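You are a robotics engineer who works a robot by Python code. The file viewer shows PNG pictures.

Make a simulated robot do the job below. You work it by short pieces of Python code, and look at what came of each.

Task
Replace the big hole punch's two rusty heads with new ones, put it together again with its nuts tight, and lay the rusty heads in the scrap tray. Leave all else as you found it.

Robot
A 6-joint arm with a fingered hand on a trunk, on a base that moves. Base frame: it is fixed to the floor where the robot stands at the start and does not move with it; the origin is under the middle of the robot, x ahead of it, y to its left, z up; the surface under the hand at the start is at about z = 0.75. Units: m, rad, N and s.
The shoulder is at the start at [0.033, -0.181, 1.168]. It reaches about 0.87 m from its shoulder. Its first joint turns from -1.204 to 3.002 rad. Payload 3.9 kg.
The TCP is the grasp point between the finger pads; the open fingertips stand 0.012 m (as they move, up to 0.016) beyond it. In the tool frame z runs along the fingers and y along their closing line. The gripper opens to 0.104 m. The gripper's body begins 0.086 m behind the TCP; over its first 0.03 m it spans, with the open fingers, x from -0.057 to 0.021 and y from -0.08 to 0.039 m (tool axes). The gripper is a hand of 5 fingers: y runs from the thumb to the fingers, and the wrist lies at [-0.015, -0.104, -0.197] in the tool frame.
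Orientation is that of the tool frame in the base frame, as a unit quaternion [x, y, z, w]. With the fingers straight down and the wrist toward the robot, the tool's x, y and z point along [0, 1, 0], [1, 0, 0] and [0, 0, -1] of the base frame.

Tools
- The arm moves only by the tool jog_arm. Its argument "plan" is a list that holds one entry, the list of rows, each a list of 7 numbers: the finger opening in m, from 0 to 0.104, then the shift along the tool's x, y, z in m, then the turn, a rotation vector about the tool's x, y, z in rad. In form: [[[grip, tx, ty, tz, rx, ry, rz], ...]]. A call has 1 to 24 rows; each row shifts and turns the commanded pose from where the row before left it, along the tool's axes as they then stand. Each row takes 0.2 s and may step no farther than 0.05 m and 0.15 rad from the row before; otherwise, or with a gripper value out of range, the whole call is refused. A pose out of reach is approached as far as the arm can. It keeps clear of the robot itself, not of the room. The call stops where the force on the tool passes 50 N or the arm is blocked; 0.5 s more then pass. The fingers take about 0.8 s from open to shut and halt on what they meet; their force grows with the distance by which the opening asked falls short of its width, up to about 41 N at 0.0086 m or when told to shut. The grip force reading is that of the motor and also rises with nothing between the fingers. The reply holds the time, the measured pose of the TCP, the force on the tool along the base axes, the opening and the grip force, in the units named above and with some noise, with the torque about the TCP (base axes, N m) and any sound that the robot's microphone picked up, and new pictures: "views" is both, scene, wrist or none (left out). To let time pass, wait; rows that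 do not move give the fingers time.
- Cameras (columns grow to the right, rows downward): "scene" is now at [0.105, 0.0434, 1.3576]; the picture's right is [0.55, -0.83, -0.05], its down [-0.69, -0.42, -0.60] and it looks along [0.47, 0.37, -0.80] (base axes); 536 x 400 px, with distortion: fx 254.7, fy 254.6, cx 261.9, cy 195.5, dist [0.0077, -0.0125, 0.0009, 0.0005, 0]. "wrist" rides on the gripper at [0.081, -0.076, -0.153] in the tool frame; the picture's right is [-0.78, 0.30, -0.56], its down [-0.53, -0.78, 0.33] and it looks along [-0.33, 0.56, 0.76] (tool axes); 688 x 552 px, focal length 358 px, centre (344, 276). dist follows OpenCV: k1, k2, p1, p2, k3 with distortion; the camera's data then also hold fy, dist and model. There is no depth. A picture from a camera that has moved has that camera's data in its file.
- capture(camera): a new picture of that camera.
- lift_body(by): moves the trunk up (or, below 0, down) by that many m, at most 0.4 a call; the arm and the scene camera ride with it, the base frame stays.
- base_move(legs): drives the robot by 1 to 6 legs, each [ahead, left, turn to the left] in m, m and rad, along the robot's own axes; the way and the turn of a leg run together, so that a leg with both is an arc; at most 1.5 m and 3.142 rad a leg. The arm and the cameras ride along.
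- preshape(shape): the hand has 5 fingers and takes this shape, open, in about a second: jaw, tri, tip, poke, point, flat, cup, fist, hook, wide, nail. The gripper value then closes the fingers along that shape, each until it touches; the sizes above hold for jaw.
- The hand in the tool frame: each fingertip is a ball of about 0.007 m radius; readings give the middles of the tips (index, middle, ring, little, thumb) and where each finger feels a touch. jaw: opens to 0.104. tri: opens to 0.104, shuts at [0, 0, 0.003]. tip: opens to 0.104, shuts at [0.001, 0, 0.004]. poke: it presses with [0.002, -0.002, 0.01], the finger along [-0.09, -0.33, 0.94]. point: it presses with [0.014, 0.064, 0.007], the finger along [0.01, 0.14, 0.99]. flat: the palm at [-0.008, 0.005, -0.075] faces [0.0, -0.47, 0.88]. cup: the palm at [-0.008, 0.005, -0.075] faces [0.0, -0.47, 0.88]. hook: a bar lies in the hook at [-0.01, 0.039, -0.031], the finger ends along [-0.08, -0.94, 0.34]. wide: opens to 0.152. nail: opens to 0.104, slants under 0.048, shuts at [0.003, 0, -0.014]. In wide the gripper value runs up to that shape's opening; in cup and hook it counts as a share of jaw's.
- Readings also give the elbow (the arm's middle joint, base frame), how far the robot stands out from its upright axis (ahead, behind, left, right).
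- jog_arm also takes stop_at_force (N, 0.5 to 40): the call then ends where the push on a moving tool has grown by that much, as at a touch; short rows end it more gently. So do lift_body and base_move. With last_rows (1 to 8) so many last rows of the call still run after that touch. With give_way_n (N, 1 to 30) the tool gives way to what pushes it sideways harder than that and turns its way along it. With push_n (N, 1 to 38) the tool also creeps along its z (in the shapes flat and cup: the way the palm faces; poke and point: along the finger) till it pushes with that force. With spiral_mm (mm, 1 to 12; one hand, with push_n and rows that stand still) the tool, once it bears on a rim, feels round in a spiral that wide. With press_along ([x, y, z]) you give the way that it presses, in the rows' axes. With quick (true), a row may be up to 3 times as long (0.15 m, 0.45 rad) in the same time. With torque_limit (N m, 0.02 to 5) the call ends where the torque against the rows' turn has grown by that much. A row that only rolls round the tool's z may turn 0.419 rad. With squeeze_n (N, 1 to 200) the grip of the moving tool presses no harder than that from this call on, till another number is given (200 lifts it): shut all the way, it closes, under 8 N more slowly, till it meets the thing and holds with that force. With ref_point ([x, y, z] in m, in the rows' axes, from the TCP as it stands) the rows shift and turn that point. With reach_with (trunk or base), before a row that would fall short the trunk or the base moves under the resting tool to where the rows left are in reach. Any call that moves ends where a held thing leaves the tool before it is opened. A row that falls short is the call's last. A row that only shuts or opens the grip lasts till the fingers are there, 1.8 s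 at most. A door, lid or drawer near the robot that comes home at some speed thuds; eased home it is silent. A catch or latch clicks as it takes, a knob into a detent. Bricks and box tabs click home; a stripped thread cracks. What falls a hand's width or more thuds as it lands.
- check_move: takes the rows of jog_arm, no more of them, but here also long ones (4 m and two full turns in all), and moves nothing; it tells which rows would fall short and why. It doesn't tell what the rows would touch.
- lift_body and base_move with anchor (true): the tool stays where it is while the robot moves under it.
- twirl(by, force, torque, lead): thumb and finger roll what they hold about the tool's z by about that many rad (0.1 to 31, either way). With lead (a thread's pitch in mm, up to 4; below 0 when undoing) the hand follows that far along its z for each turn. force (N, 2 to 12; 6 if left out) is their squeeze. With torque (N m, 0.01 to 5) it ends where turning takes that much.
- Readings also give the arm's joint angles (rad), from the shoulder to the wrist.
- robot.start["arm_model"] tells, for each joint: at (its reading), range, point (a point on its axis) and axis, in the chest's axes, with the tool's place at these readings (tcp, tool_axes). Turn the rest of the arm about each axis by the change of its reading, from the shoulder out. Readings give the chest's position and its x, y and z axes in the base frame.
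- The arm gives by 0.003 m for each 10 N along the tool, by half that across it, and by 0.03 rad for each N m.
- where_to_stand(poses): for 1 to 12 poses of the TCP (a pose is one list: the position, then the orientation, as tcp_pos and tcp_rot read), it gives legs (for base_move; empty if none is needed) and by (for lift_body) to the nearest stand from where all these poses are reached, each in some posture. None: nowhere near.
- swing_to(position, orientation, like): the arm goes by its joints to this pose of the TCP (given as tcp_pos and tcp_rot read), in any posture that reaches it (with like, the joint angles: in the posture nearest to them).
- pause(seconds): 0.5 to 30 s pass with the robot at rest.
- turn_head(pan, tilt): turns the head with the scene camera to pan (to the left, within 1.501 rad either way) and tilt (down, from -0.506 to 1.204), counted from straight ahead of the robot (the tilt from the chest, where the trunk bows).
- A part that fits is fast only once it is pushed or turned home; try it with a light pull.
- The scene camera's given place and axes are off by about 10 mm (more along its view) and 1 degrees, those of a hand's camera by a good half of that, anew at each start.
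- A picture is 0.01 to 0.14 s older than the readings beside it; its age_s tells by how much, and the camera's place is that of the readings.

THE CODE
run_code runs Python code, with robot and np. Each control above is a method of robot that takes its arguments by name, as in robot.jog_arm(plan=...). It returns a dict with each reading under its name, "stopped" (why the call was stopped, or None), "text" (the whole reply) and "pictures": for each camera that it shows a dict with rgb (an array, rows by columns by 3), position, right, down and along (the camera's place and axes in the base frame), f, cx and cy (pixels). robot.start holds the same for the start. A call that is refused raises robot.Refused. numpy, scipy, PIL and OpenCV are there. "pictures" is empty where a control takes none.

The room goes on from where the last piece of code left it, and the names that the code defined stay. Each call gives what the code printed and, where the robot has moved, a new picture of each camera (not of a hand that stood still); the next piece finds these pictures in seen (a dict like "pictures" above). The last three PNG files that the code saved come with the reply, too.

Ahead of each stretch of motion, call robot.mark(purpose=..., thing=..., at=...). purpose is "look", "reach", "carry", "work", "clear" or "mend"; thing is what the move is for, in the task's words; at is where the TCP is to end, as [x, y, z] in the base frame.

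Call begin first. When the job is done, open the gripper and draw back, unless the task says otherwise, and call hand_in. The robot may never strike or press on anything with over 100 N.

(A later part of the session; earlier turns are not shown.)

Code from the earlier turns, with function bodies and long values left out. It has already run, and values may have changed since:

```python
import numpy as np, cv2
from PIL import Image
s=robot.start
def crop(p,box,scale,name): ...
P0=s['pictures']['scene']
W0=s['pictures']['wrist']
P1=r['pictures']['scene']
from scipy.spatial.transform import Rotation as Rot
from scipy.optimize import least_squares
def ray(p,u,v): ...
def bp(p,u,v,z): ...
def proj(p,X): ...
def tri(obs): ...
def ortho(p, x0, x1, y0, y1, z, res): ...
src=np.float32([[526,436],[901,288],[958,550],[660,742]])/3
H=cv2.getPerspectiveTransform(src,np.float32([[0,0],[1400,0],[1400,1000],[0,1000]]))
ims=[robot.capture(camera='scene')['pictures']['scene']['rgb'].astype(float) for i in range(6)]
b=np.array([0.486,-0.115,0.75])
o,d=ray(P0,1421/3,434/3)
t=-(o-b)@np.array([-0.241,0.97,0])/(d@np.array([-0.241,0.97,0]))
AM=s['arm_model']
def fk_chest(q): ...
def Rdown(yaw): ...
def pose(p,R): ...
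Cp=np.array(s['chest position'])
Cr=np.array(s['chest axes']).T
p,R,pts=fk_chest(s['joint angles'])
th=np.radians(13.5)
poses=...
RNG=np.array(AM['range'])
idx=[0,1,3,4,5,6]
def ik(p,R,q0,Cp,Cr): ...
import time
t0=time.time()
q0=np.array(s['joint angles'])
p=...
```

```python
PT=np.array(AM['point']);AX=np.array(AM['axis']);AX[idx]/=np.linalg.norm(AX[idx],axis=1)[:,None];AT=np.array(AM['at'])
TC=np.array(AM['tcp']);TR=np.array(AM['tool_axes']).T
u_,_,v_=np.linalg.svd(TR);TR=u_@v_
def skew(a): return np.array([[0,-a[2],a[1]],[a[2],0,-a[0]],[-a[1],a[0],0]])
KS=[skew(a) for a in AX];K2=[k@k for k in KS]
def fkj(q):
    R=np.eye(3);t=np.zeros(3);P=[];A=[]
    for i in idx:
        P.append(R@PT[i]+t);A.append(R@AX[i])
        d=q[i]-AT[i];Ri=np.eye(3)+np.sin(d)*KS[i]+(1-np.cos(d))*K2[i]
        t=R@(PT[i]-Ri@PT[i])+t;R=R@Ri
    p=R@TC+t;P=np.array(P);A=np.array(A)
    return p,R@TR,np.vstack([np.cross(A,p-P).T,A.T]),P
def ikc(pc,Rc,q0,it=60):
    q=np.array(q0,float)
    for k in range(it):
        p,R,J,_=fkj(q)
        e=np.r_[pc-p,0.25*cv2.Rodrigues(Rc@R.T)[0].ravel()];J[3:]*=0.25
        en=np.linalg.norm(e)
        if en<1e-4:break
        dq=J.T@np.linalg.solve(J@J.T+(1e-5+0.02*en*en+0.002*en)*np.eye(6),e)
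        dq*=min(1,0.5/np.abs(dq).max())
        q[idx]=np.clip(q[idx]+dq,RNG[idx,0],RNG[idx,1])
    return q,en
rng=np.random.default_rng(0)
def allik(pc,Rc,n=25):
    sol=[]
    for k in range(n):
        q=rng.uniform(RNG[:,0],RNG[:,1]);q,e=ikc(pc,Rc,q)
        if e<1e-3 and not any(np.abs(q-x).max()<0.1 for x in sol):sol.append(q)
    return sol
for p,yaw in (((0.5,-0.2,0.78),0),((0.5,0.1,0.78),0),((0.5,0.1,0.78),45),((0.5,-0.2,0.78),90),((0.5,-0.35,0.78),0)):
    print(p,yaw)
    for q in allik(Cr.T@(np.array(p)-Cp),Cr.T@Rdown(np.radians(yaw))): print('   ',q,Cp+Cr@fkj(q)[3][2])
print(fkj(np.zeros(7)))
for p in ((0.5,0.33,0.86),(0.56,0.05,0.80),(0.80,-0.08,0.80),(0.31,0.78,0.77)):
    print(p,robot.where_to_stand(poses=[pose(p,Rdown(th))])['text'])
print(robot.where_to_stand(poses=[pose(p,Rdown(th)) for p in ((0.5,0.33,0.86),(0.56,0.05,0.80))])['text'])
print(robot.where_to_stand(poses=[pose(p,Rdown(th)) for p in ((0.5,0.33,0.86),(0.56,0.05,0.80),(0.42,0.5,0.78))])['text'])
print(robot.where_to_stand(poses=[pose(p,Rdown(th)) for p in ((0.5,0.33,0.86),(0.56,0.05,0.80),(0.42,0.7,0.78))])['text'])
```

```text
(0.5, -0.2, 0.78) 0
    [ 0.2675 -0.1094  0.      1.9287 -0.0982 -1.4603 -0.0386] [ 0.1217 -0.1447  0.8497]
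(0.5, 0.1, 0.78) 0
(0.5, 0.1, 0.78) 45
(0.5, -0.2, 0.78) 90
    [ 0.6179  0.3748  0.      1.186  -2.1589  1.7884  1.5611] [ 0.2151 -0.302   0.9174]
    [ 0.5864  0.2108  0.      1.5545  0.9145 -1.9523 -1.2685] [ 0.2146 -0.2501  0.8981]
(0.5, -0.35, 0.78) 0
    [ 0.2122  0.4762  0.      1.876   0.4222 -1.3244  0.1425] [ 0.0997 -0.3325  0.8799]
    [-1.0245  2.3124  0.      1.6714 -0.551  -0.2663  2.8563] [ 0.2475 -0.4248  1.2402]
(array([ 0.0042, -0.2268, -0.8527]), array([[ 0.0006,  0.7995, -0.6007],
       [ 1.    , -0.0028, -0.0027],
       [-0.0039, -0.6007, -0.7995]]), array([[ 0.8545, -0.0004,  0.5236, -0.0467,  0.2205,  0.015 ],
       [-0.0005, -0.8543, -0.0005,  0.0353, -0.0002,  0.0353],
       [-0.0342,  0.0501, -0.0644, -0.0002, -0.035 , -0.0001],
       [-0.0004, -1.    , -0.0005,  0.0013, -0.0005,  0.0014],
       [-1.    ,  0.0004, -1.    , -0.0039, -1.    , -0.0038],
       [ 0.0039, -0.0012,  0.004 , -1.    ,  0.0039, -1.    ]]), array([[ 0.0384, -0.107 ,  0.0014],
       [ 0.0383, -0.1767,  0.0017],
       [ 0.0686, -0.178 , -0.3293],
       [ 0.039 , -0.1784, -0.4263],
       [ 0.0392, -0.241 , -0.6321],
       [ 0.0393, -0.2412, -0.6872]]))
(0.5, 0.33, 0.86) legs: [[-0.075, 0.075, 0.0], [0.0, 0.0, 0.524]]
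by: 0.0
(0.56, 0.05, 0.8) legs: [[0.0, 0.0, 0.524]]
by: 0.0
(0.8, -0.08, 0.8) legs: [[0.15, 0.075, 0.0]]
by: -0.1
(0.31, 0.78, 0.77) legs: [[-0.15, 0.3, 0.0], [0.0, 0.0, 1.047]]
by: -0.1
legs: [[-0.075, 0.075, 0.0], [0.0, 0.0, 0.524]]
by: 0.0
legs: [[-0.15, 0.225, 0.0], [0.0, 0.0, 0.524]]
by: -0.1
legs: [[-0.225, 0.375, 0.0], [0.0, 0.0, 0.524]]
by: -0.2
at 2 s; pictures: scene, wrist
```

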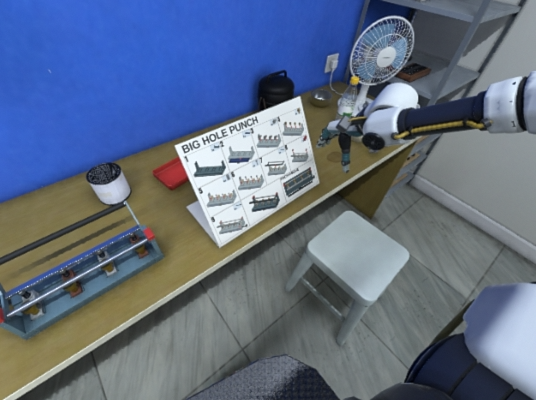

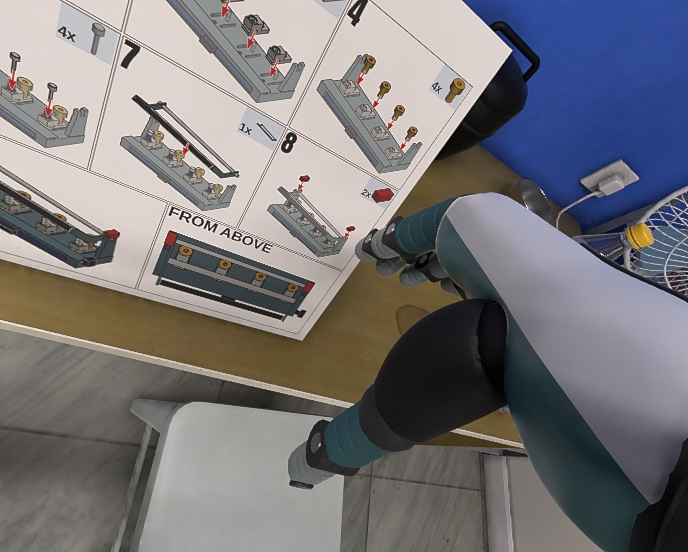

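```python
qd=np.array([0.27,0.1,0,1.8,0,-1.4,0])
def wmap(dz,yaw,z=0.78,Cr=Cr):
    print('dz',dz,'yaw',yaw,'z',z)
    ys=np.arange(0.2,-0.81,-0.1)
    print('     '+''.join('%6.1f'%y for y in ys))
    for x in (0.75,0.7,0.65,0.6,0.55,0.5,0.45,0.4,0.35):
        row=[]
        for y in ys:
            q,e=ikc(Cr.T@(np.array((x,y,z))-Cp-[0,0,dz]),Cr.T@Rdown(np.radians(yaw)),qd,40)
            m=np.min(np.minimum(q[idx]-RNG[idx,0],RNG[idx,1]-q[idx]))
            row.append('   ---' if e>2e-3 else '%6.2f'%m)
        print('%.2f '%x+''.join(row))
for dz in (0,0.1):
    for yaw in (-25,0,25): wmap(dz,yaw)
wmap(-0.1,0)
```

```text
dz 0 yaw -25 z 0.78
        0.2   0.1   0.0  -0.1  -0.2  -0.3  -0.4  -0.5  -0.6  -0.7  -0.8
0.75    ---   ---   ---   ---   ---   ---   ---   ---   ---   ---   ---
0.70    ---   ---   ---  0.11  0.28  0.45  0.56   ---   ---   ---   ---
0.65    ---   ---   ---  0.06  0.25  0.46  0.66  0.70   ---   ---   ---
0.60    ---   ---   ---  0.00  0.22  0.47  0.71  0.88  0.53   ---   ---
0.55    ---   ---   ---   ---  0.19  0.49  0.68  0.82  0.98   ---   ---
0.50    ---   ---   ---   ---  0.14  0.51  0.65  0.83  0.98  0.56   ---
0.45    ---   ---   ---   ---  0.09  0.47  0.53  0.71  1.00  0.97   ---
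0.40    ---   ---   ---   ---  0.02  0.31  0.37   ---   ---  1.11   ---
0.35    ---   ---   ---   ---   ---  0.17   ---   ---   ---   ---   ---
dz 0 yaw 0 z 0.78
        0.2   0.1   0.0  -0.1  -0.2  -0.3  -0.4  -0.5  -0.6  -0.7  -0.8
0.75    ---   ---   ---   ---   ---   ---   ---   ---   ---   ---   ---
0.70    ---   ---  0.02  0.17  0.35  0.53  0.46   ---   ---   ---   ---
0.65    ---   ---   ---  0.13  0.34  0.56  0.75  0.47   ---   ---   ---
0.60    ---   ---   ---  0.07  0.33  0.59  0.78  0.88   ---   ---   ---
0.55    ---   ---   ---  0.01  0.31  0.63  0.75  0.87  0.78   ---   ---
0.50    ---   ---   ---   ---  0.29  0.59  0.71  0.95  0.96   ---   ---
0.45    ---   ---   ---   ---  0.27  0.42  0.54  0.76  1.13  0.41   ---
0.40    ---   ---   ---   ---  0.23  0.26  0.41   ---  0.06  0.90   ---
0.35    ---   ---   ---   ---  0.12  0.13   ---   ---   ---  0.82   ---
dz 0 yaw 25 z 0.78
        0.2   0.1   0.0  -0.1  -0.2  -0.3  -0.4  -0.5  -0.6  -0.7  -0.8
0.75    ---   ---   ---   ---   ---   ---   ---   ---   ---   ---   ---
0.70    ---   ---  0.09  0.25  0.43  0.60   ---   ---   ---   ---   ---
0.65    ---   ---  0.03  0.22  0.44  0.65  0.77   ---   ---   ---   ---
0.60    ---   ---   ---  0.19  0.45  0.64  0.70  0.63   ---   ---   ---
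0.55    ---   ---   ---  0.14  0.46  0.60  0.70  0.73   ---   ---   ---
0.50    ---   ---   ---  0.09  0.47  0.61  0.78  0.82  0.69   ---   ---
0.45    ---   ---   ---  0.01  0.40  0.46  0.63  0.93  0.81   ---   ---
0.40    ---   ---   ---   ---  0.24  0.30   ---  0.13  1.05   ---   ---
0.35    ---   ---   ---   ---  0.09  0.19   ---   ---   ---  0.36   ---
dz 0.1 yaw -25 z 0.78
        0.2   0.1   0.0  -0.1  -0.2  -0.3  -0.4  -0.5  -0.6  -0.7  -0.8
0.75    ---   ---   ---   ---   ---   ---   ---   ---   ---   ---   ---
0.70    ---   ---   ---   ---  0.19   ---   ---   ---   ---   ---   ---
0.65    ---   ---   ---  0.11  0.28  0.46  0.62   ---   ---   ---   ---
0.60    ---   ---   ---  0.07  0.25  0.46  0.66  0.72   ---   ---   ---
0.55    ---   ---   ---  0.01  0.23  0.47  0.70  0.88  0.50   ---   ---
0.50    ---   ---   ---   ---  0.20  0.49  0.76  0.97  0.94   ---   ---
0.45    ---   ---   ---   ---  0.16  0.50  0.80  0.98  1.19   ---   ---
0.40    ---   ---   ---   ---  0.12  0.52  0.65  0.83  1.05  0.82   ---
0.35    ---   ---   ---   ---  0.07  0.45  0.54  0.69  0.74  1.04   ---
dz 0.1 yaw 0 z 0.78
        0.2   0.1   0.0  -0.1  -0.2  -0.3  -0.4  -0.5  -0.6  -0.7  -0.8
0.75    ---   ---   ---   ---   ---   ---   ---   ---   ---   ---   ---
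0.70    ---   ---   ---  0.20  0.36   ---   ---   ---   ---   ---   ---
0.65    ---   ---  0.02  0.17  0.35  0.54  0.58   ---   ---   ---   ---
0.60    ---   ---   ---  0.13  0.34  0.56  0.75  0.53   ---   ---   ---
0.55    ---   ---   ---  0.08  0.33  0.59  0.81  0.97   ---   ---   ---
0.50    ---   ---   ---  0.02  0.32  0.62  0.89  1.07  0.70   ---   ---
0.45    ---   ---   ---   ---  0.30  0.66  0.79  1.02  1.03   ---   ---
0.40    ---   ---   ---   ---  0.28  0.53  0.65  0.87  1.13   ---   ---
0.35    ---   ---   ---   ---  0.26  0.41  0.55  0.63  0.80  0.59   ---
dz 0.1 yaw 25 z 0.78
        0.2   0.1   0.0  -0.1  -0.2  -0.3  -0.4  -0.5  -0.6  -0.7  -0.8
0.75    ---   ---   ---   ---   ---   ---   ---   ---   ---   ---   ---
0.70    ---   ---   ---   ---   ---   ---   ---   ---   ---   ---   ---
0.65    ---   ---  0.08  0.25  0.44  0.61   ---   ---   ---   ---   ---
0.60    ---   ---  0.03  0.22  0.44  0.65  0.81   ---   ---   ---   ---
0.55    ---   ---   ---  0.19  0.45  0.70  0.89  0.62   ---   ---   ---
0.50    ---   ---   ---  0.15  0.46  0.75  0.92  0.93   ---   ---   ---
0.45    ---   ---   ---  0.11  0.47  0.70  0.88  1.02  0.43   ---   ---
0.40    ---   ---   ---  0.05  0.48  0.55  0.72  1.02  0.91   ---   ---
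0.35    ---   ---   ---   ---  0.36  0.43  0.60  0.75  1.04   ---   ---
dz -0.1 yaw 0 z 0.78
        0.2   0.1   0.0  -0.1  -0.2  -0.3  -0.4  -0.5  -0.6  -0.7  -0.8
0.75    ---   ---   ---  0.19  0.35  0.49   ---   ---   ---   ---   ---
0.70    ---   ---   ---  0.15  0.34  0.55  0.72   ---   ---   ---   ---
0.65    ---   ---   ---  0.10  0.33  0.53  0.61  0.75   ---   ---   ---
0.60    ---   ---   ---  0.03  0.32  0.43  0.53  0.65  0.51   ---   ---
0.55    ---   ---   ---   ---  0.30  0.35  0.51  0.66  0.72   ---   ---
0.50    ---   ---   ---   ---  0.23  0.31  0.55  0.79  0.82   ---   ---
0.45    ---   ---   ---   ---  0.17  0.24  0.37   ---   ---  0.78   ---
0.40    ---   ---   ---   ---  0.11  0.06   ---   ---   ---  1.02   ---
0.35    ---   ---   ---   ---   ---   ---   ---   ---   ---   ---   ---
at 2 s; pictures: none, as the robot has not moved
```

```python
LOG=[]
def keep(r,tag=''):
    LOG.append((tag,r));return r
def short(r):
    print({k:r.get(k) for k in ('stopped','clock','tcp_pos','tcp_rot','force','ft_torque','grip_width','grip_force','joint angles','robot x, y, heading')})
robot.mark(purpose='reach',thing='big hole punch',at=[0.48,-0.28,0.94])
r=keep(robot.base_move(legs=[[-0.05,0.21,0.0]]),'leg1');print(r['text'])
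P2=r['pictures']['scene']
W1=robot.capture(camera='wrist')['pictures']['wrist']
crop(W1,(0,0,688,400),2.2,'a.png');crop(P2,(0,0,536,400),3,'b.png')
```

```text
clock: 4.0
tcp_pos: [0.4778, -0.2695, 0.9396]
tcp_rot: [0.707, 0.707, 0.0, -0.002]
force: [0.2, -0.2, 1.4]
ft_torque: [-0.01, -0.02, 0.04]
grip_width: 0.1038
grip_force: 0.1
shape: jaw
fingertips: [[0.0062, 0.058, 0.0022], [-0.0114, 0.0596, 0.004], [-0.0279, 0.0588, -0.0006], [-0.0434, 0.0577, -0.0191], [-0.0003, -0.06, 0.0014]]
joint angles: [-0.469, 2.093, 0.0, 1.78, 1.506, -0.319, 0.618]
elbow: [0.0965, -0.2576, 1.2913]
trunk travel left (down, up): [-0.275, 0.182]
robot x, y, heading: [-0.0502, 0.2088, -0.007]
stands out: [0.604, 0.305, 0.286, 0.545]
chest position: [-0.0559, 0.2065, 1.1707]
chest axes: [[0.996, 0.0002, -0.0894], [0.0002, 1.0, 0.004], [0.0894, -0.004, 0.996]]
head pan, tilt: [-0.449, 0.75]
at 4 s; pictures: scene, wrist, a.png, b.png
```

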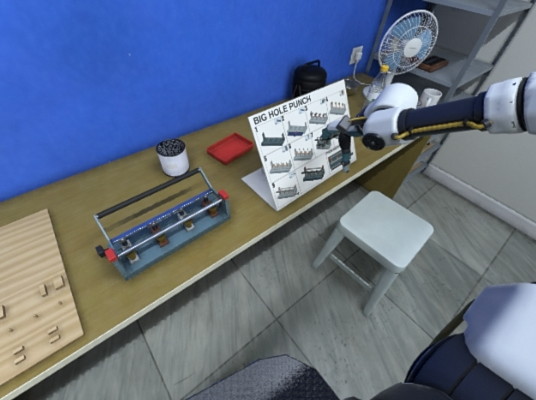

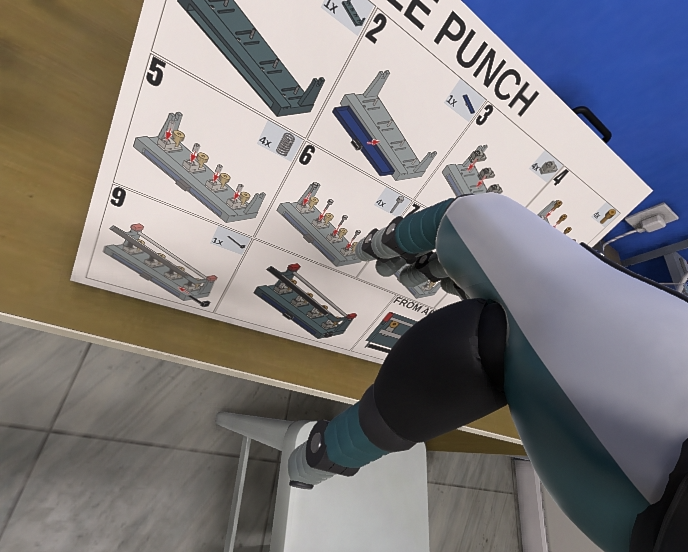

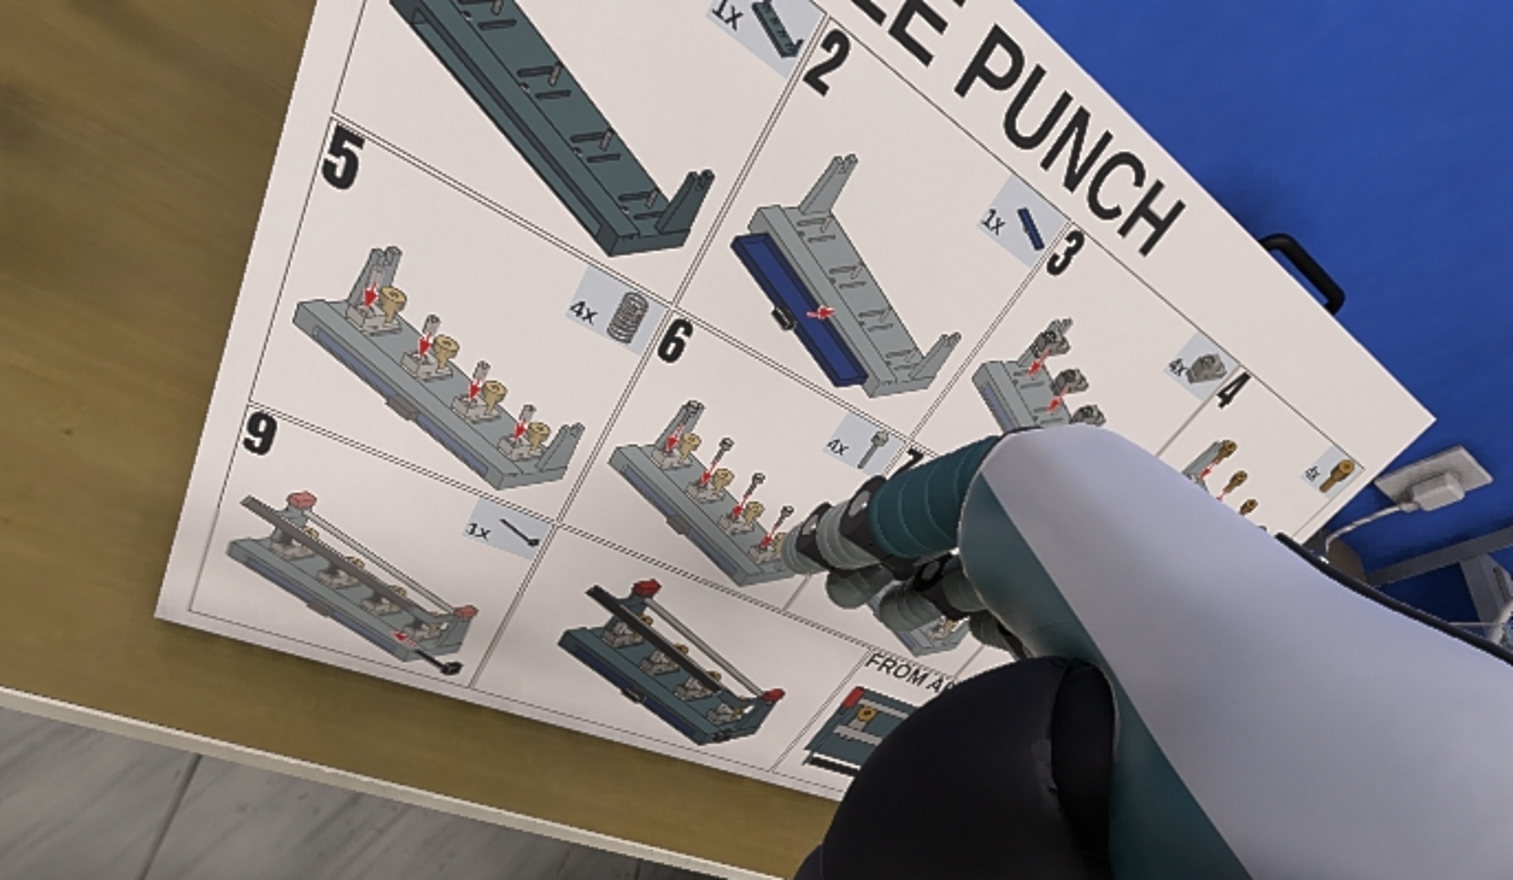

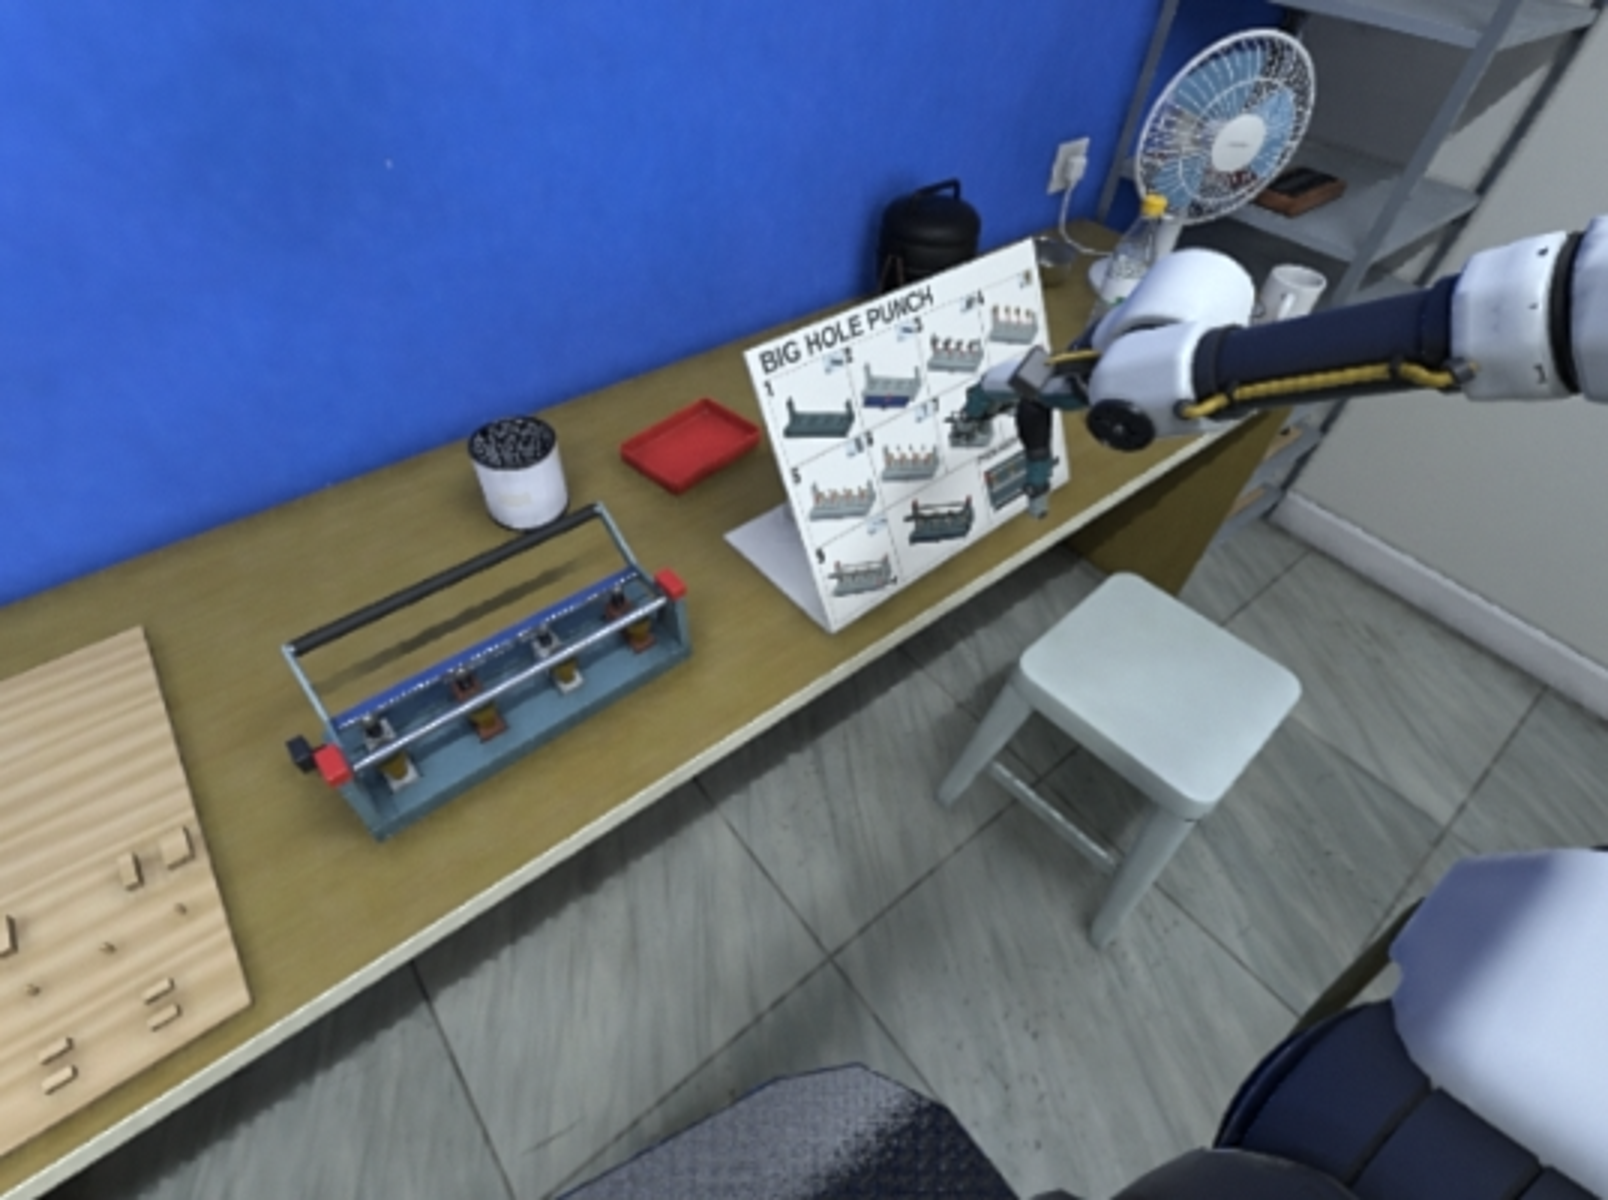

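```python
print('sheet TR wrist',tri([(W0,1024/2,100/2),(W1,1436/2.2,419/2.2)]))
print('sheet TR scene',tri([(P1,901/3,288/3),(P2,1032/3,237/3)]))
print('sheet TL scene',tri([(P1,526/3,436/3),(P2,744/3,351/3)]))
print('sheet FL scene',tri([(P1,660/3,742/3),(P2,833/3,633/3)]))
print('sheet FL scene+wrist',tri([(P1,660/3,742/3),(P2,833/3,633/3),(W1,156/2.2,617/2.2)]))
print('punchFR',tri([(P1,492/3,772/3),(P2,691/3,655/3)]))
print('punchFL',tri([(P1,78/3,1018/3),(P2,380/3,842/3)]))
print('cap R',tri([(P1,448/3,700/3),(P2,670/3,583/3)]))
print('handle R',tri([(P1,376/3,607/3),(P2,599/3,506/3)]))
print('tile',tri([(P1,730/3,1047/3),(P2,831/3,957/3)]))
print('8 corner', tri([(W0,575/2,252/2),(W1,1195/2.2,420/2.2)]))
# rectify sheet
FL=bp(W1,156/2.2,617/2.2,0.735);FR=bp(W0,605/2,680/2,0.735);TRc=tri([(W0,1024/2,100/2),(W1,1436/2.2,419/2.2)])[0]
print(FL,FR,TRc,np.linalg.norm(FL-FR),np.linalg.norm(TRc-FR))
def rect(p,O,U,V,w,h):
    a,b=np.meshgrid(np.linspace(0,1,w),np.linspace(0,1,h))
    X=O+a[...,None]*U+b[...,None]*V
    uv=proj(p,X.reshape(-1,3)).reshape(h,w,2).astype(np.float32)
    return cv2.remap(p['rgb'],uv[...,0],uv[...,1],cv2.INTER_CUBIC)
O=TRc+FL-FR
A=rect(W1,O,FR-FL,FR-TRc,2800,2000);B=rect(W0,O,FR-FL,FR-TRc,2800,2000)
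Image.fromarray(A[100:1400,:1500]).save('a.png');Image.fromarray(B[100:2000,1000:]).save('b.png')
```

```text
sheet TR wrist (array([ 0.7401, -0.4858,  1.0207]), [array([ 0.2, -0.3]), array([-0.1,  0.1])])
sheet TR scene (array([ 0.7494, -0.4969,  0.9917]), [array([ 0., -0.]), array([-0.,  0.])])
sheet TL scene (array([ 0.6468, -0.0868,  0.9923]), [array([ 0., -0.]), array([-0.,  0.])])
sheet FL scene (array([ 0.4951, -0.1218,  0.7357]), [array([0.1, 0.1]), array([-0.1, -0.1])])
sheet FL scene+wrist (array([ 0.4907, -0.1179,  0.7451]), [array([-1. ,  0.1]), array([-0.3, -0.6]), array([1.3, 4.8])])
punchFR (array([0.5289, 0.0253, 0.7353]), [array([0., 0.]), array([-0., -0.])])
punchFL (array([0.4496, 0.3314, 0.7404]), [array([0.2, 0.3]), array([-0.2, -0.3])])
cap R (array([0.5475, 0.0338, 0.8302]), [array([0.1, 0.1]), array([-0.1, -0.1])])
handle R (array([0.6468, 0.0691, 0.8584]), [array([0., 0.]), array([-0., -0.])])
tile (array([ 0.3864, -0.1309, -0.0352]), [array([ 0., -0.]), array([0. , 0.1])])
8 corner (array([ 0.6436, -0.3834,  0.9629]), [array([  9.5, -55.2]), array([-15. ,  34.9])])
[ 0.4963 -0.1127  0.735 ] [ 0.6062 -0.5346  0.735 ] [ 0.7401 -0.4858  1.0207] 0.4359765514811134 0.31928298766034596
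at 4 s; pictures: a.png, b.png
```

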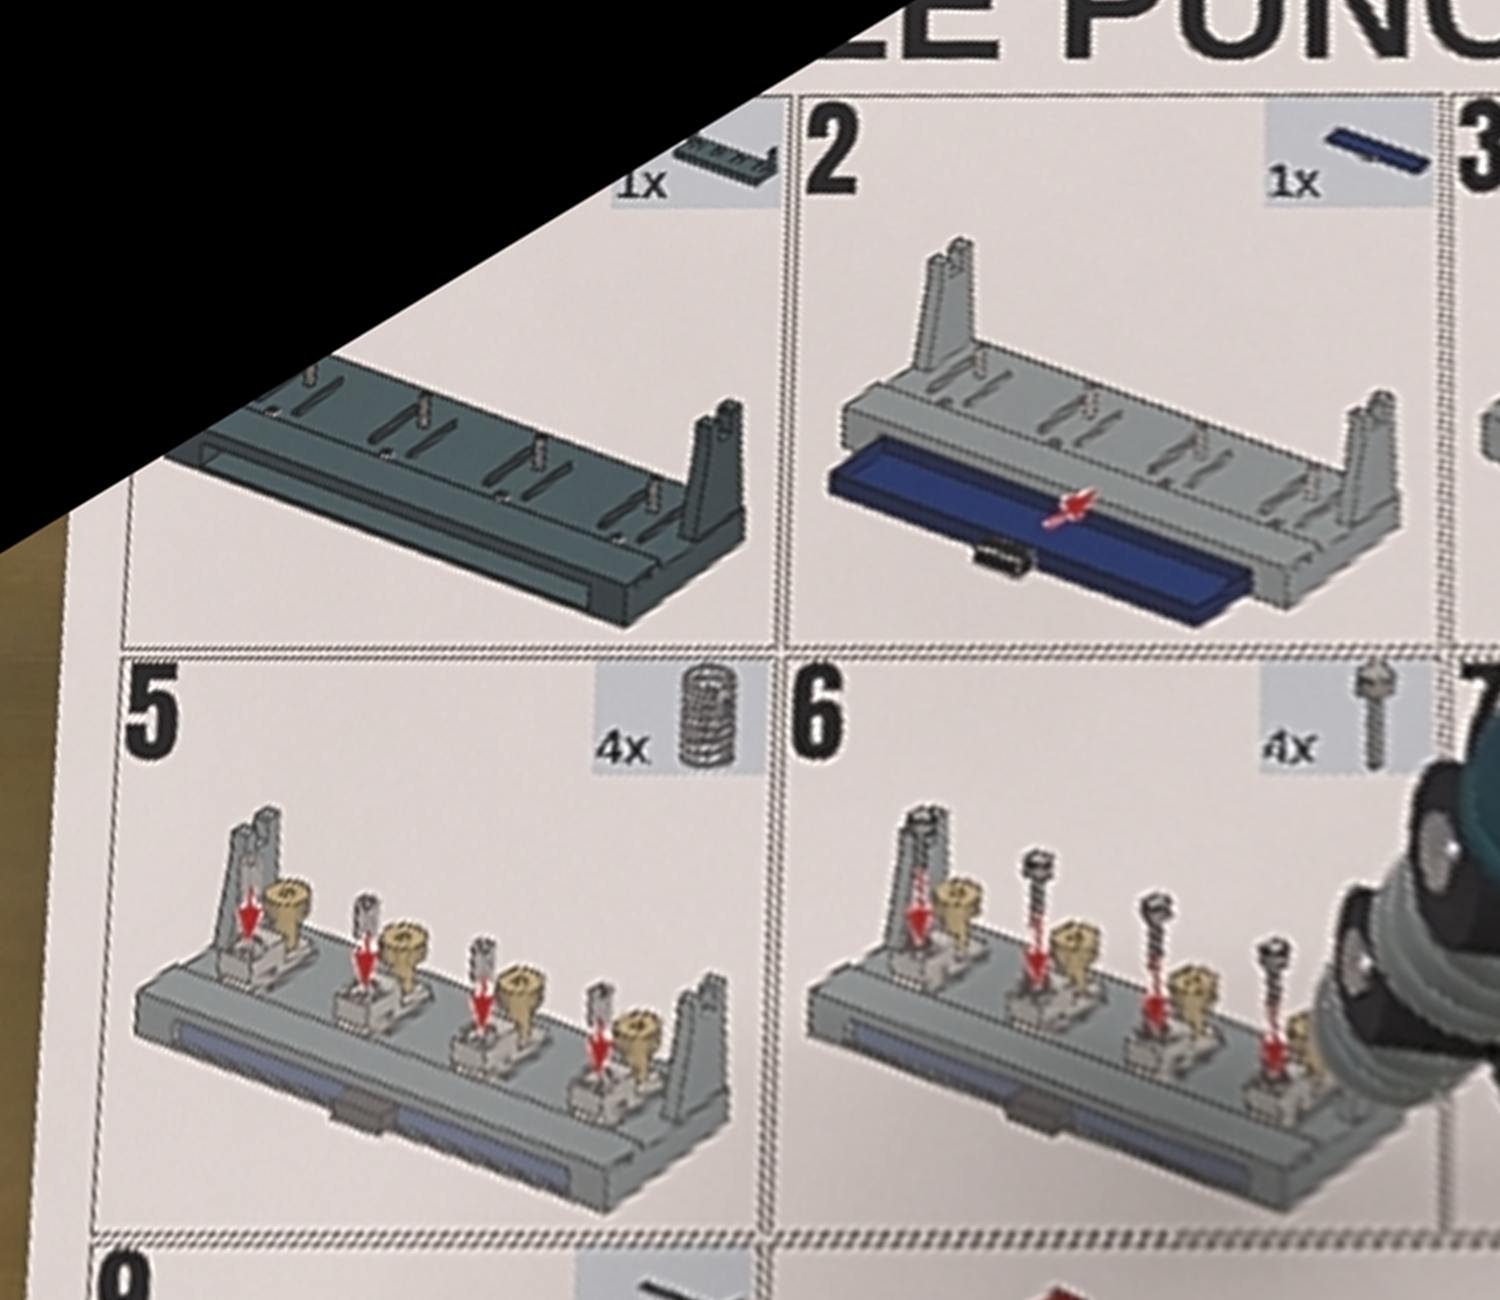

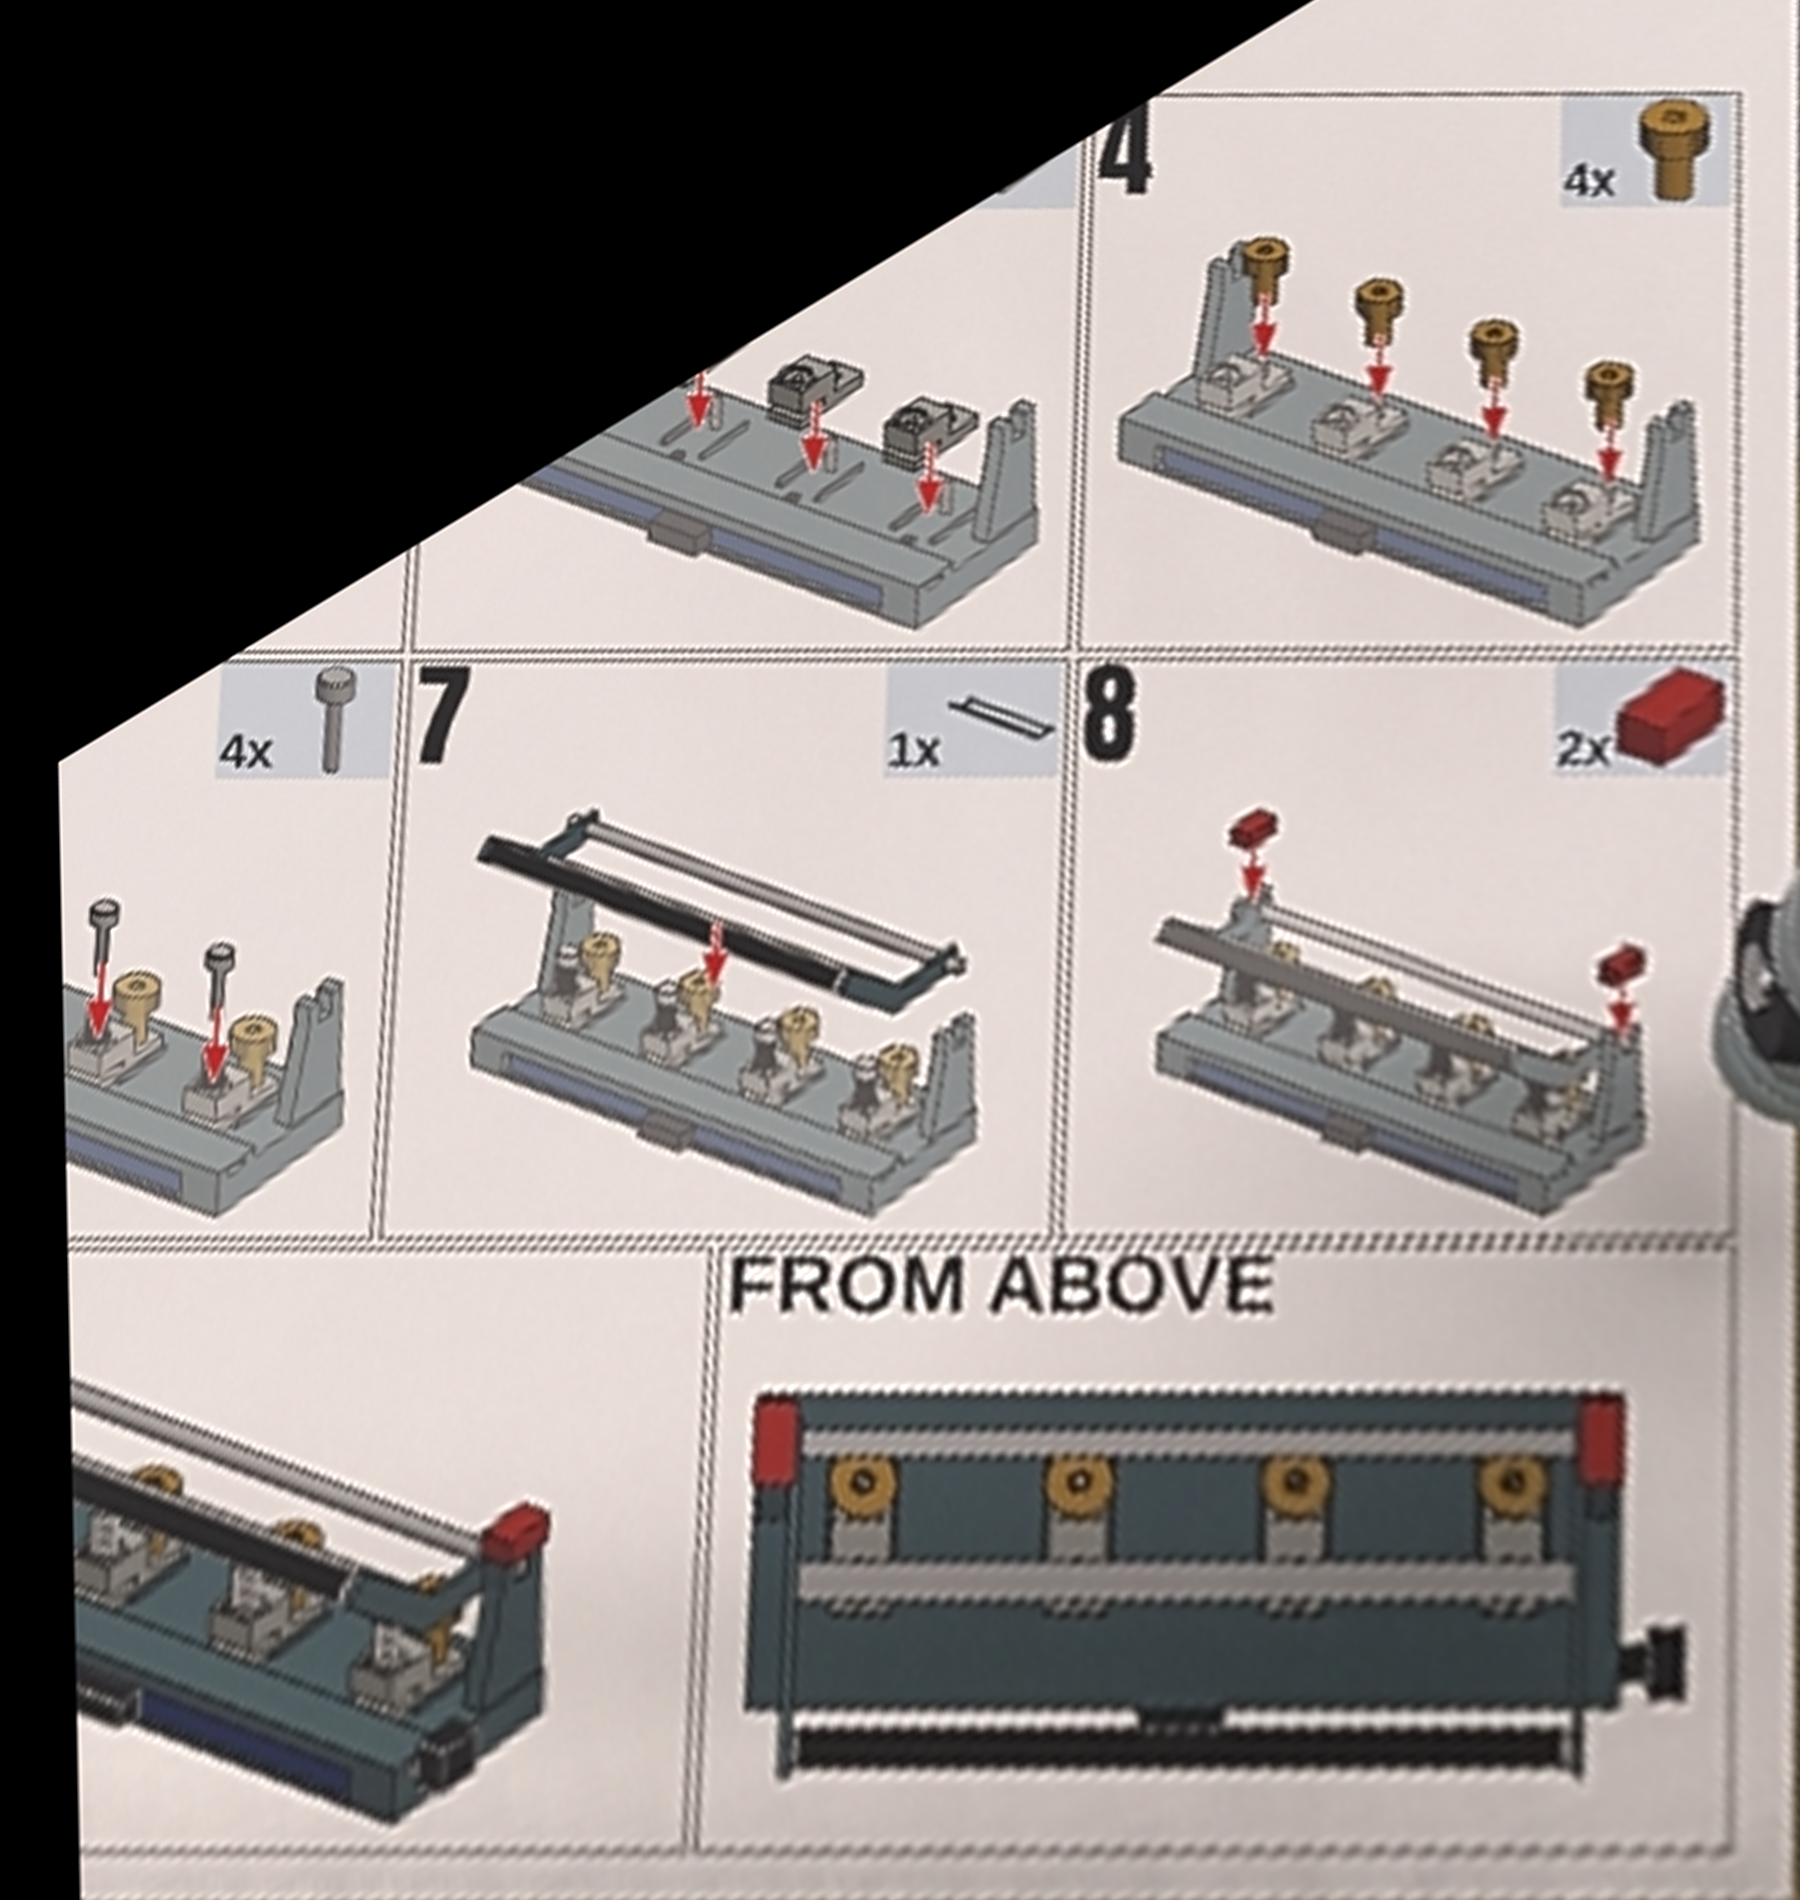

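```python
def b8(u,v,z): return bp(P0,100+u/8-0.44,120+v/8-0.44,z)
th=np.radians(14);ea=np.array([np.cos(th),np.sin(th),0]);el=np.array([-np.sin(th),np.cos(th),0]);ez=np.array([0,0,1.])
AL=lambda p:np.array([p@ea,p@el,p[2]])
XY=lambda a,l,z:a*ea+l*el+z*ez
for n,(u,v,z) in dict(hole1=(308,152,.785),hole2=(398,177,.785),hole3=(489,198,.785),hole4=(583,222,.785),
  peg1=(257,272,.76),peg4=(532,349,.76),peg5=(642,378,.76),peg6=(744,407,.76),peg7=(845,436,.76),peg8=(951,465,.76),
  nestL=(675,528,.76),nestR=(817,571,.76),headA=(150,350,.77),headB=(340,402,.77)).items(): print(n,b8(u,v,z),AL(b8(u,v,z)))
for n,(u,v,z) in dict(capL=(333,764,.845),capR=(670,583,.845),trayc=(692,447,.755),tray1=(622,452,.77),tray2=(706,400,.77),tray3=(760,432,.77),tray4=(677,487,.77),cup=(512,443,.85),foot=(724,538,.75),FL=(380,842,.75),FR=(691,655,.75),edge=(700,770,.75),edge2=(200,1075,.75),wall=(300,492,.75)).items(): print(n,bp(P2,u/3,v/3,z),AL(bp(P2,u/3,v/3,z)))
print(AL(bp(P0,770/3,518/3,.845)),AL(bp(P0,1120/3,602/3,.845)))
```

```text
hole1 [0.4229 0.814  0.785 ] [0.6072 0.6875 0.785 ]
hole2 [0.4323 0.7658 0.785 ] [0.6047 0.6384 0.785 ]
hole3 [0.4434 0.7205 0.785 ] [0.6045 0.5919 0.785 ]
hole4 [0.4535 0.674  0.785 ] [0.6031 0.5442 0.785 ]
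peg1 [0.3723 0.804  0.76  ] [0.5557 0.69   0.76  ]
peg4 [0.4024 0.6635 0.76  ] [0.5509 0.5465 0.76  ]
peg5 [0.4144 0.6114 0.76  ] [0.55  0.493 0.76 ]
peg6 [0.4244 0.5637 0.76  ] [0.5482 0.4443 0.76  ]
peg7 [0.4339 0.5178 0.76  ] [0.5463 0.3974 0.76  ]
peg8 [0.4442 0.4715 0.76  ] [0.5451 0.35   0.76  ]
nestL [0.3637 0.5432 0.76  ] [0.4844 0.4391 0.76  ]
nestR [0.3768 0.4815 0.76  ] [0.4821 0.3761 0.76  ]
headA [0.3136 0.793  0.77  ] [0.4961 0.6936 0.77  ]
headB [0.3357 0.6995 0.77  ] [0.4949 0.5975 0.77  ]
capL [0.4624 0.3274 0.845 ] [0.5279 0.2059 0.845 ]
capR [0.5339 0.0374 0.845 ] [ 0.527  -0.0929  0.845 ]
trayc [ 0.8274 -0.0912  0.755 ] [ 0.7807 -0.2886  0.755 ]
tray1 [ 0.8331 -0.0017  0.77  ] [ 0.808  -0.2032  0.77  ]
tray2 [ 0.8973 -0.1389  0.77  ] [ 0.8371 -0.3519  0.77  ]
tray3 [ 0.8039 -0.1765  0.77  ] [ 0.7373 -0.3657  0.77  ]
tray4 [ 0.7437 -0.0411  0.77  ] [ 0.7116 -0.2197  0.77  ]
cup [0.7914 0.1239 0.85  ] [ 0.7978 -0.0713  0.85  ]
foot [ 0.6603 -0.0662  0.75  ] [ 0.6247 -0.224   0.75  ]
FL [0.4428 0.3285 0.75  ] [0.5091 0.2116 0.75  ]
FR [0.5181 0.0285 0.75  ] [ 0.5096 -0.0977  0.75  ]
edge [0.3951 0.0669 0.75  ] [ 0.3995 -0.0307  0.75  ]
edge2 [0.3215 0.4574 0.75  ] [0.4226 0.366  0.75  ]
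wall [0.9342 0.3643 0.75  ] [0.9946 0.1275 0.75  ]
[0.5305 0.2105 0.845 ] [ 0.5285 -0.0899  0.845 ]
at 4 s; pictures: none, as the robot has not moved
```

```python
print('panel foot',AL(bp(P0,475/3,750/3,0)),'bin',AL(bp(P0,295/3,790/3,0)),'base front',bp(P0,780/3,930/3,0.25))
def Rz(a): return np.array([[np.cos(a),-np.sin(a),0],[np.sin(a),np.cos(a),0],[0,0,1]])
def chest(ra,rl,hd,dz):
    R=Rz(th+hd);return XY(ra,rl,0)+R@np.array([-0.0034,-0.003,1.1706+dz]),R@Cr
def marg(p,yaw,C):
    q,e=ikc(C[1].T@(p-C[0]),C[1].T@Rdown(th+np.radians(yaw)),qd,40)
    if e>1e-3: return -e*5,q
    m=np.minimum(q[idx]-RNG[idx,0],RNG[idx,1]-q[idx]);m[2]=min(m[2],q[3]-0.45);m[1]=min(m[1],1.35-q[1])
    return m.min(),q
T=dict(capR=(.528,-.091,.84,0),capRup=(.528,-.091,.92,0),pin4=(.58,-.061,.82,0),pin4up=(.58,-.061,.9,0),head4=(.57,-.061,.79,0),
 nestL=(.484,.439,.765,0),nestLup=(.484,.439,.88,0),peg5=(.55,.493,.77,20),hole3=(.604,.592,.80,40),hole3up=(.604,.592,.88,40),lev=(.74,.16,.77,0))
res=[];t0=time.time()
for dz in (0,0.07):
 for hd in (15,25,35):
  for ra in (0.05,0.0,-0.05):
   for rl in (0.25,0.32,0.39,0.46,0.53):
    C=chest(ra,rl,np.radians(hd),dz)
    m=[marg(XY(*v[:3]),v[3],C)[0] for v in T.values()]
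    res.append((min(m),dz,hd,ra,rl,np.round(m,2)))
res.sort(key=lambda x:-x[0]);print(list(T));
for x in res[:12]:print(x)
print(time.time()-t0)
```

```text
panel foot [0.4817 0.8725 0.    ] bin [0.2992 1.1619 0.    ] base front [0.272 0.235 0.25 ]
['capR', 'capRup', 'pin4', 'pin4up', 'head4', 'nestL', 'nestLup', 'peg5', 'hole3', 'hole3up', 'lev']
(np.float64(-0.13612491732652052), 0.07, 15, 0.0, 0.53, array([ 0.06, -0.08,  0.31,  0.09,  0.3 ,  0.25,  0.19,  0.28,  0.2 ,  0.17, -0.14]))
(np.float64(-0.2137433360715657), 0, 15, -0.05, 0.53, array([ 0.15, -0.02,  0.06,  0.28,  0.04,  0.3 ,  0.24,  0.32,  0.24,  0.23, -0.21]))
(np.float64(-0.22868053291633544), 0, 15, -0.05, 0.46, array([-0.14, -0.23,  0.32,  0.19,  0.34,  0.07,  0.01,  0.15,  0.12,  0.09, -0.13]))
(np.float64(-0.22923685252691492), 0.07, 15, -0.05, 0.46, array([ 0.2 , -0.02,  0.45,  0.3 ,  0.43,  0.12,  0.04,  0.18,  0.14,  0.11, -0.23]))
(np.float64(-0.24522126549638226), 0.07, 15, 0.05, 0.53, array([-0.22, -0.25,  0.07, -0.07,  0.16,  0.17,  0.06,  0.21,  0.12,  0.08,  0.45]))
(np.float64(-0.24629700816448083), 0, 25, -0.05, 0.53, array([-0.15, -0.25,  0.05, -0.01,  0.09,  0.48,  0.17,  0.58,  0.46,  0.41, -0.1 ]))
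(np.float64(-0.2614855536521942), 0.07, 25, -0.05, 0.46, array([-0.23, -0.26,  0.12, -0.06,  0.19,  0.32,  0.29,  0.37,  0.31,  0.3 , -0.12]))
(np.float64(-0.2711104862973386), 0, 15, 0.0, 0.53, array([-0.04, -0.27,  0.12, -0.22,  0.15,  0.22,  0.17,  0.26,  0.17,  0.15,  0.23]))
(np.float64(-0.28239612690021226), 0.07, 25, -0.05, 0.53, array([ 0.05, -0.19, -0.13,  0.02, -0.19,  0.54,  0.39,  0.55,  0.45,  0.46, -0.28]))
(np.float64(-0.321210562970429), 0.07, 15, -0.05, 0.53, array([ 0.09,  0.12, -0.22,  0.13, -0.24,  0.31,  0.29,  0.33,  0.25,  0.24, -0.32]))
(np.float64(-0.38244793986521275), 0, 15, 0.05, 0.53, array([-0.24, -0.38, -0.07, -0.36, -0.02,  0.1 ,  0.02,  0.18,  0.09,  0.05,  0.69]))
(np.float64(-0.3913427273702385), 0.07, 15, -0.05, 0.39, array([ 0.2 , -0.16,  0.49,  0.34,  0.52, -0.08, -0.39,  0.05,  0.05,  0.02, -0.2 ]))
8.460341215133667
at 4 s; pictures: none, as the robot has not moved
```

```python
def marg(p,yaw,C):
    q,e=ikc(C[1].T@(p-C[0]),C[1].T@Rdown(th+np.radians(yaw)),qd,40)
    if e>1e-3: return -0.2-e*5,q
    m=np.minimum(q[idx]-RNG[idx,0],RNG[idx,1]-q[idx]);m[2]=min(m[2],q[3]-0.45);m[1]=min(m[1]+0.1,1.4-q[1])
    return m.min(),q
T=dict(capR=(.528,-.091,.84,0),capRup=(.528,-.091,.88,0),pin4=(.58,-.061,.82,0),pin4up=(.58,-.061,.88,0),head4=(.57,-.061,.79,0),
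 nestL=(.484,.439,.765,0),nestLup=(.484,.439,.84,0),peg5=(.55,.493,.77,30),hole3=(.604,.592,.80,55),hole3up=(.604,.592,.86,55),lev=(.70,.5,.77,0),levup=(.70,.5,.88,0))
res=[];t0=time.time()
for dz in (0,0.06,0.12):
 for hd in (5,12,19,26):
  for ra in (0.06,0.02,-0.02):
   for rl in (0.36,0.41,0.46,0.51,0.56):
    C=chest(ra,rl,np.radians(hd),dz)
    m=[marg(XY(*v[:3]),v[3],C)[0] for v in T.values()]
    res.append((round(min(m),2),dz,hd,ra,rl,np.round(m,2)))
res.sort(key=lambda x:-x[0]);print(list(T));
for x in res[:12]:print(*x)
print(time.time()-t0)
```

```text
['capR', 'capRup', 'pin4', 'pin4up', 'head4', 'nestL', 'nestLup', 'peg5', 'hole3', 'hole3up', 'lev', 'levup']
0.13 0.06 12 -0.02 0.51 [0.26 0.13 0.36 0.37 0.3  0.25 0.2  0.34 0.28 0.27 0.14 0.33]
0.11 0 5 0.02 0.56 [0.3  0.23 0.35 0.43 0.33 0.16 0.11 0.26 0.18 0.16 0.27 0.24]
0.1 0.12 12 0.02 0.51 [0.27 0.1  0.41 0.33 0.31 0.24 0.16 0.32 0.26 0.23 0.2  0.31]
0.02 0.06 12 0.02 0.56 [0.18 0.02 0.23 0.26 0.12 0.36 0.33 0.44 0.34 0.32 0.41 0.39]
-0.08 0.12 19 0.06 0.56 [ 0.07 -0.08  0.24 -0.05  0.12  0.47  0.34  0.56  0.45  0.45  0.51  0.51]
-0.21 0 19 -0.02 0.56 [-0.06 -0.21  0.18  0.09  0.15  0.43  0.29  0.58  0.49  0.34  0.56  0.56]
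-0.23 0 12 0.02 0.56 [-0.08 -0.23  0.26  0.13  0.28  0.34  0.27  0.43  0.32  0.28  0.4   0.39]
-0.24 0 12 -0.02 0.51 [ 0.06 -0.24  0.37  0.28  0.39  0.21  0.16  0.32  0.27  0.25  0.34  0.33]
-0.24 0 12 -0.02 0.56 [ 0.24  0.16 -0.23  0.25 -0.24  0.39  0.34  0.47  0.37  0.36  0.43  0.42]
-0.24 0.12 26 -0.02 0.51 [ 0.07 -0.09  0.17  0.02 -0.24  0.55  0.52  0.63  0.56  0.56  0.28  0.61]
-0.25 0.06 12 0.02 0.51 [-0.03 -0.25  0.33  0.15  0.37  0.18  0.11  0.29  0.23  0.21  0.32  0.29]
-0.26 0.06 5 0.06 0.56 [ 0.24  0.11  0.45  0.33  0.41  0.16 -0.26  0.25  0.16  0.12  0.25  0.21]
14.408566951751709
at 4 s; pictures: none, as the robot has not moved
```

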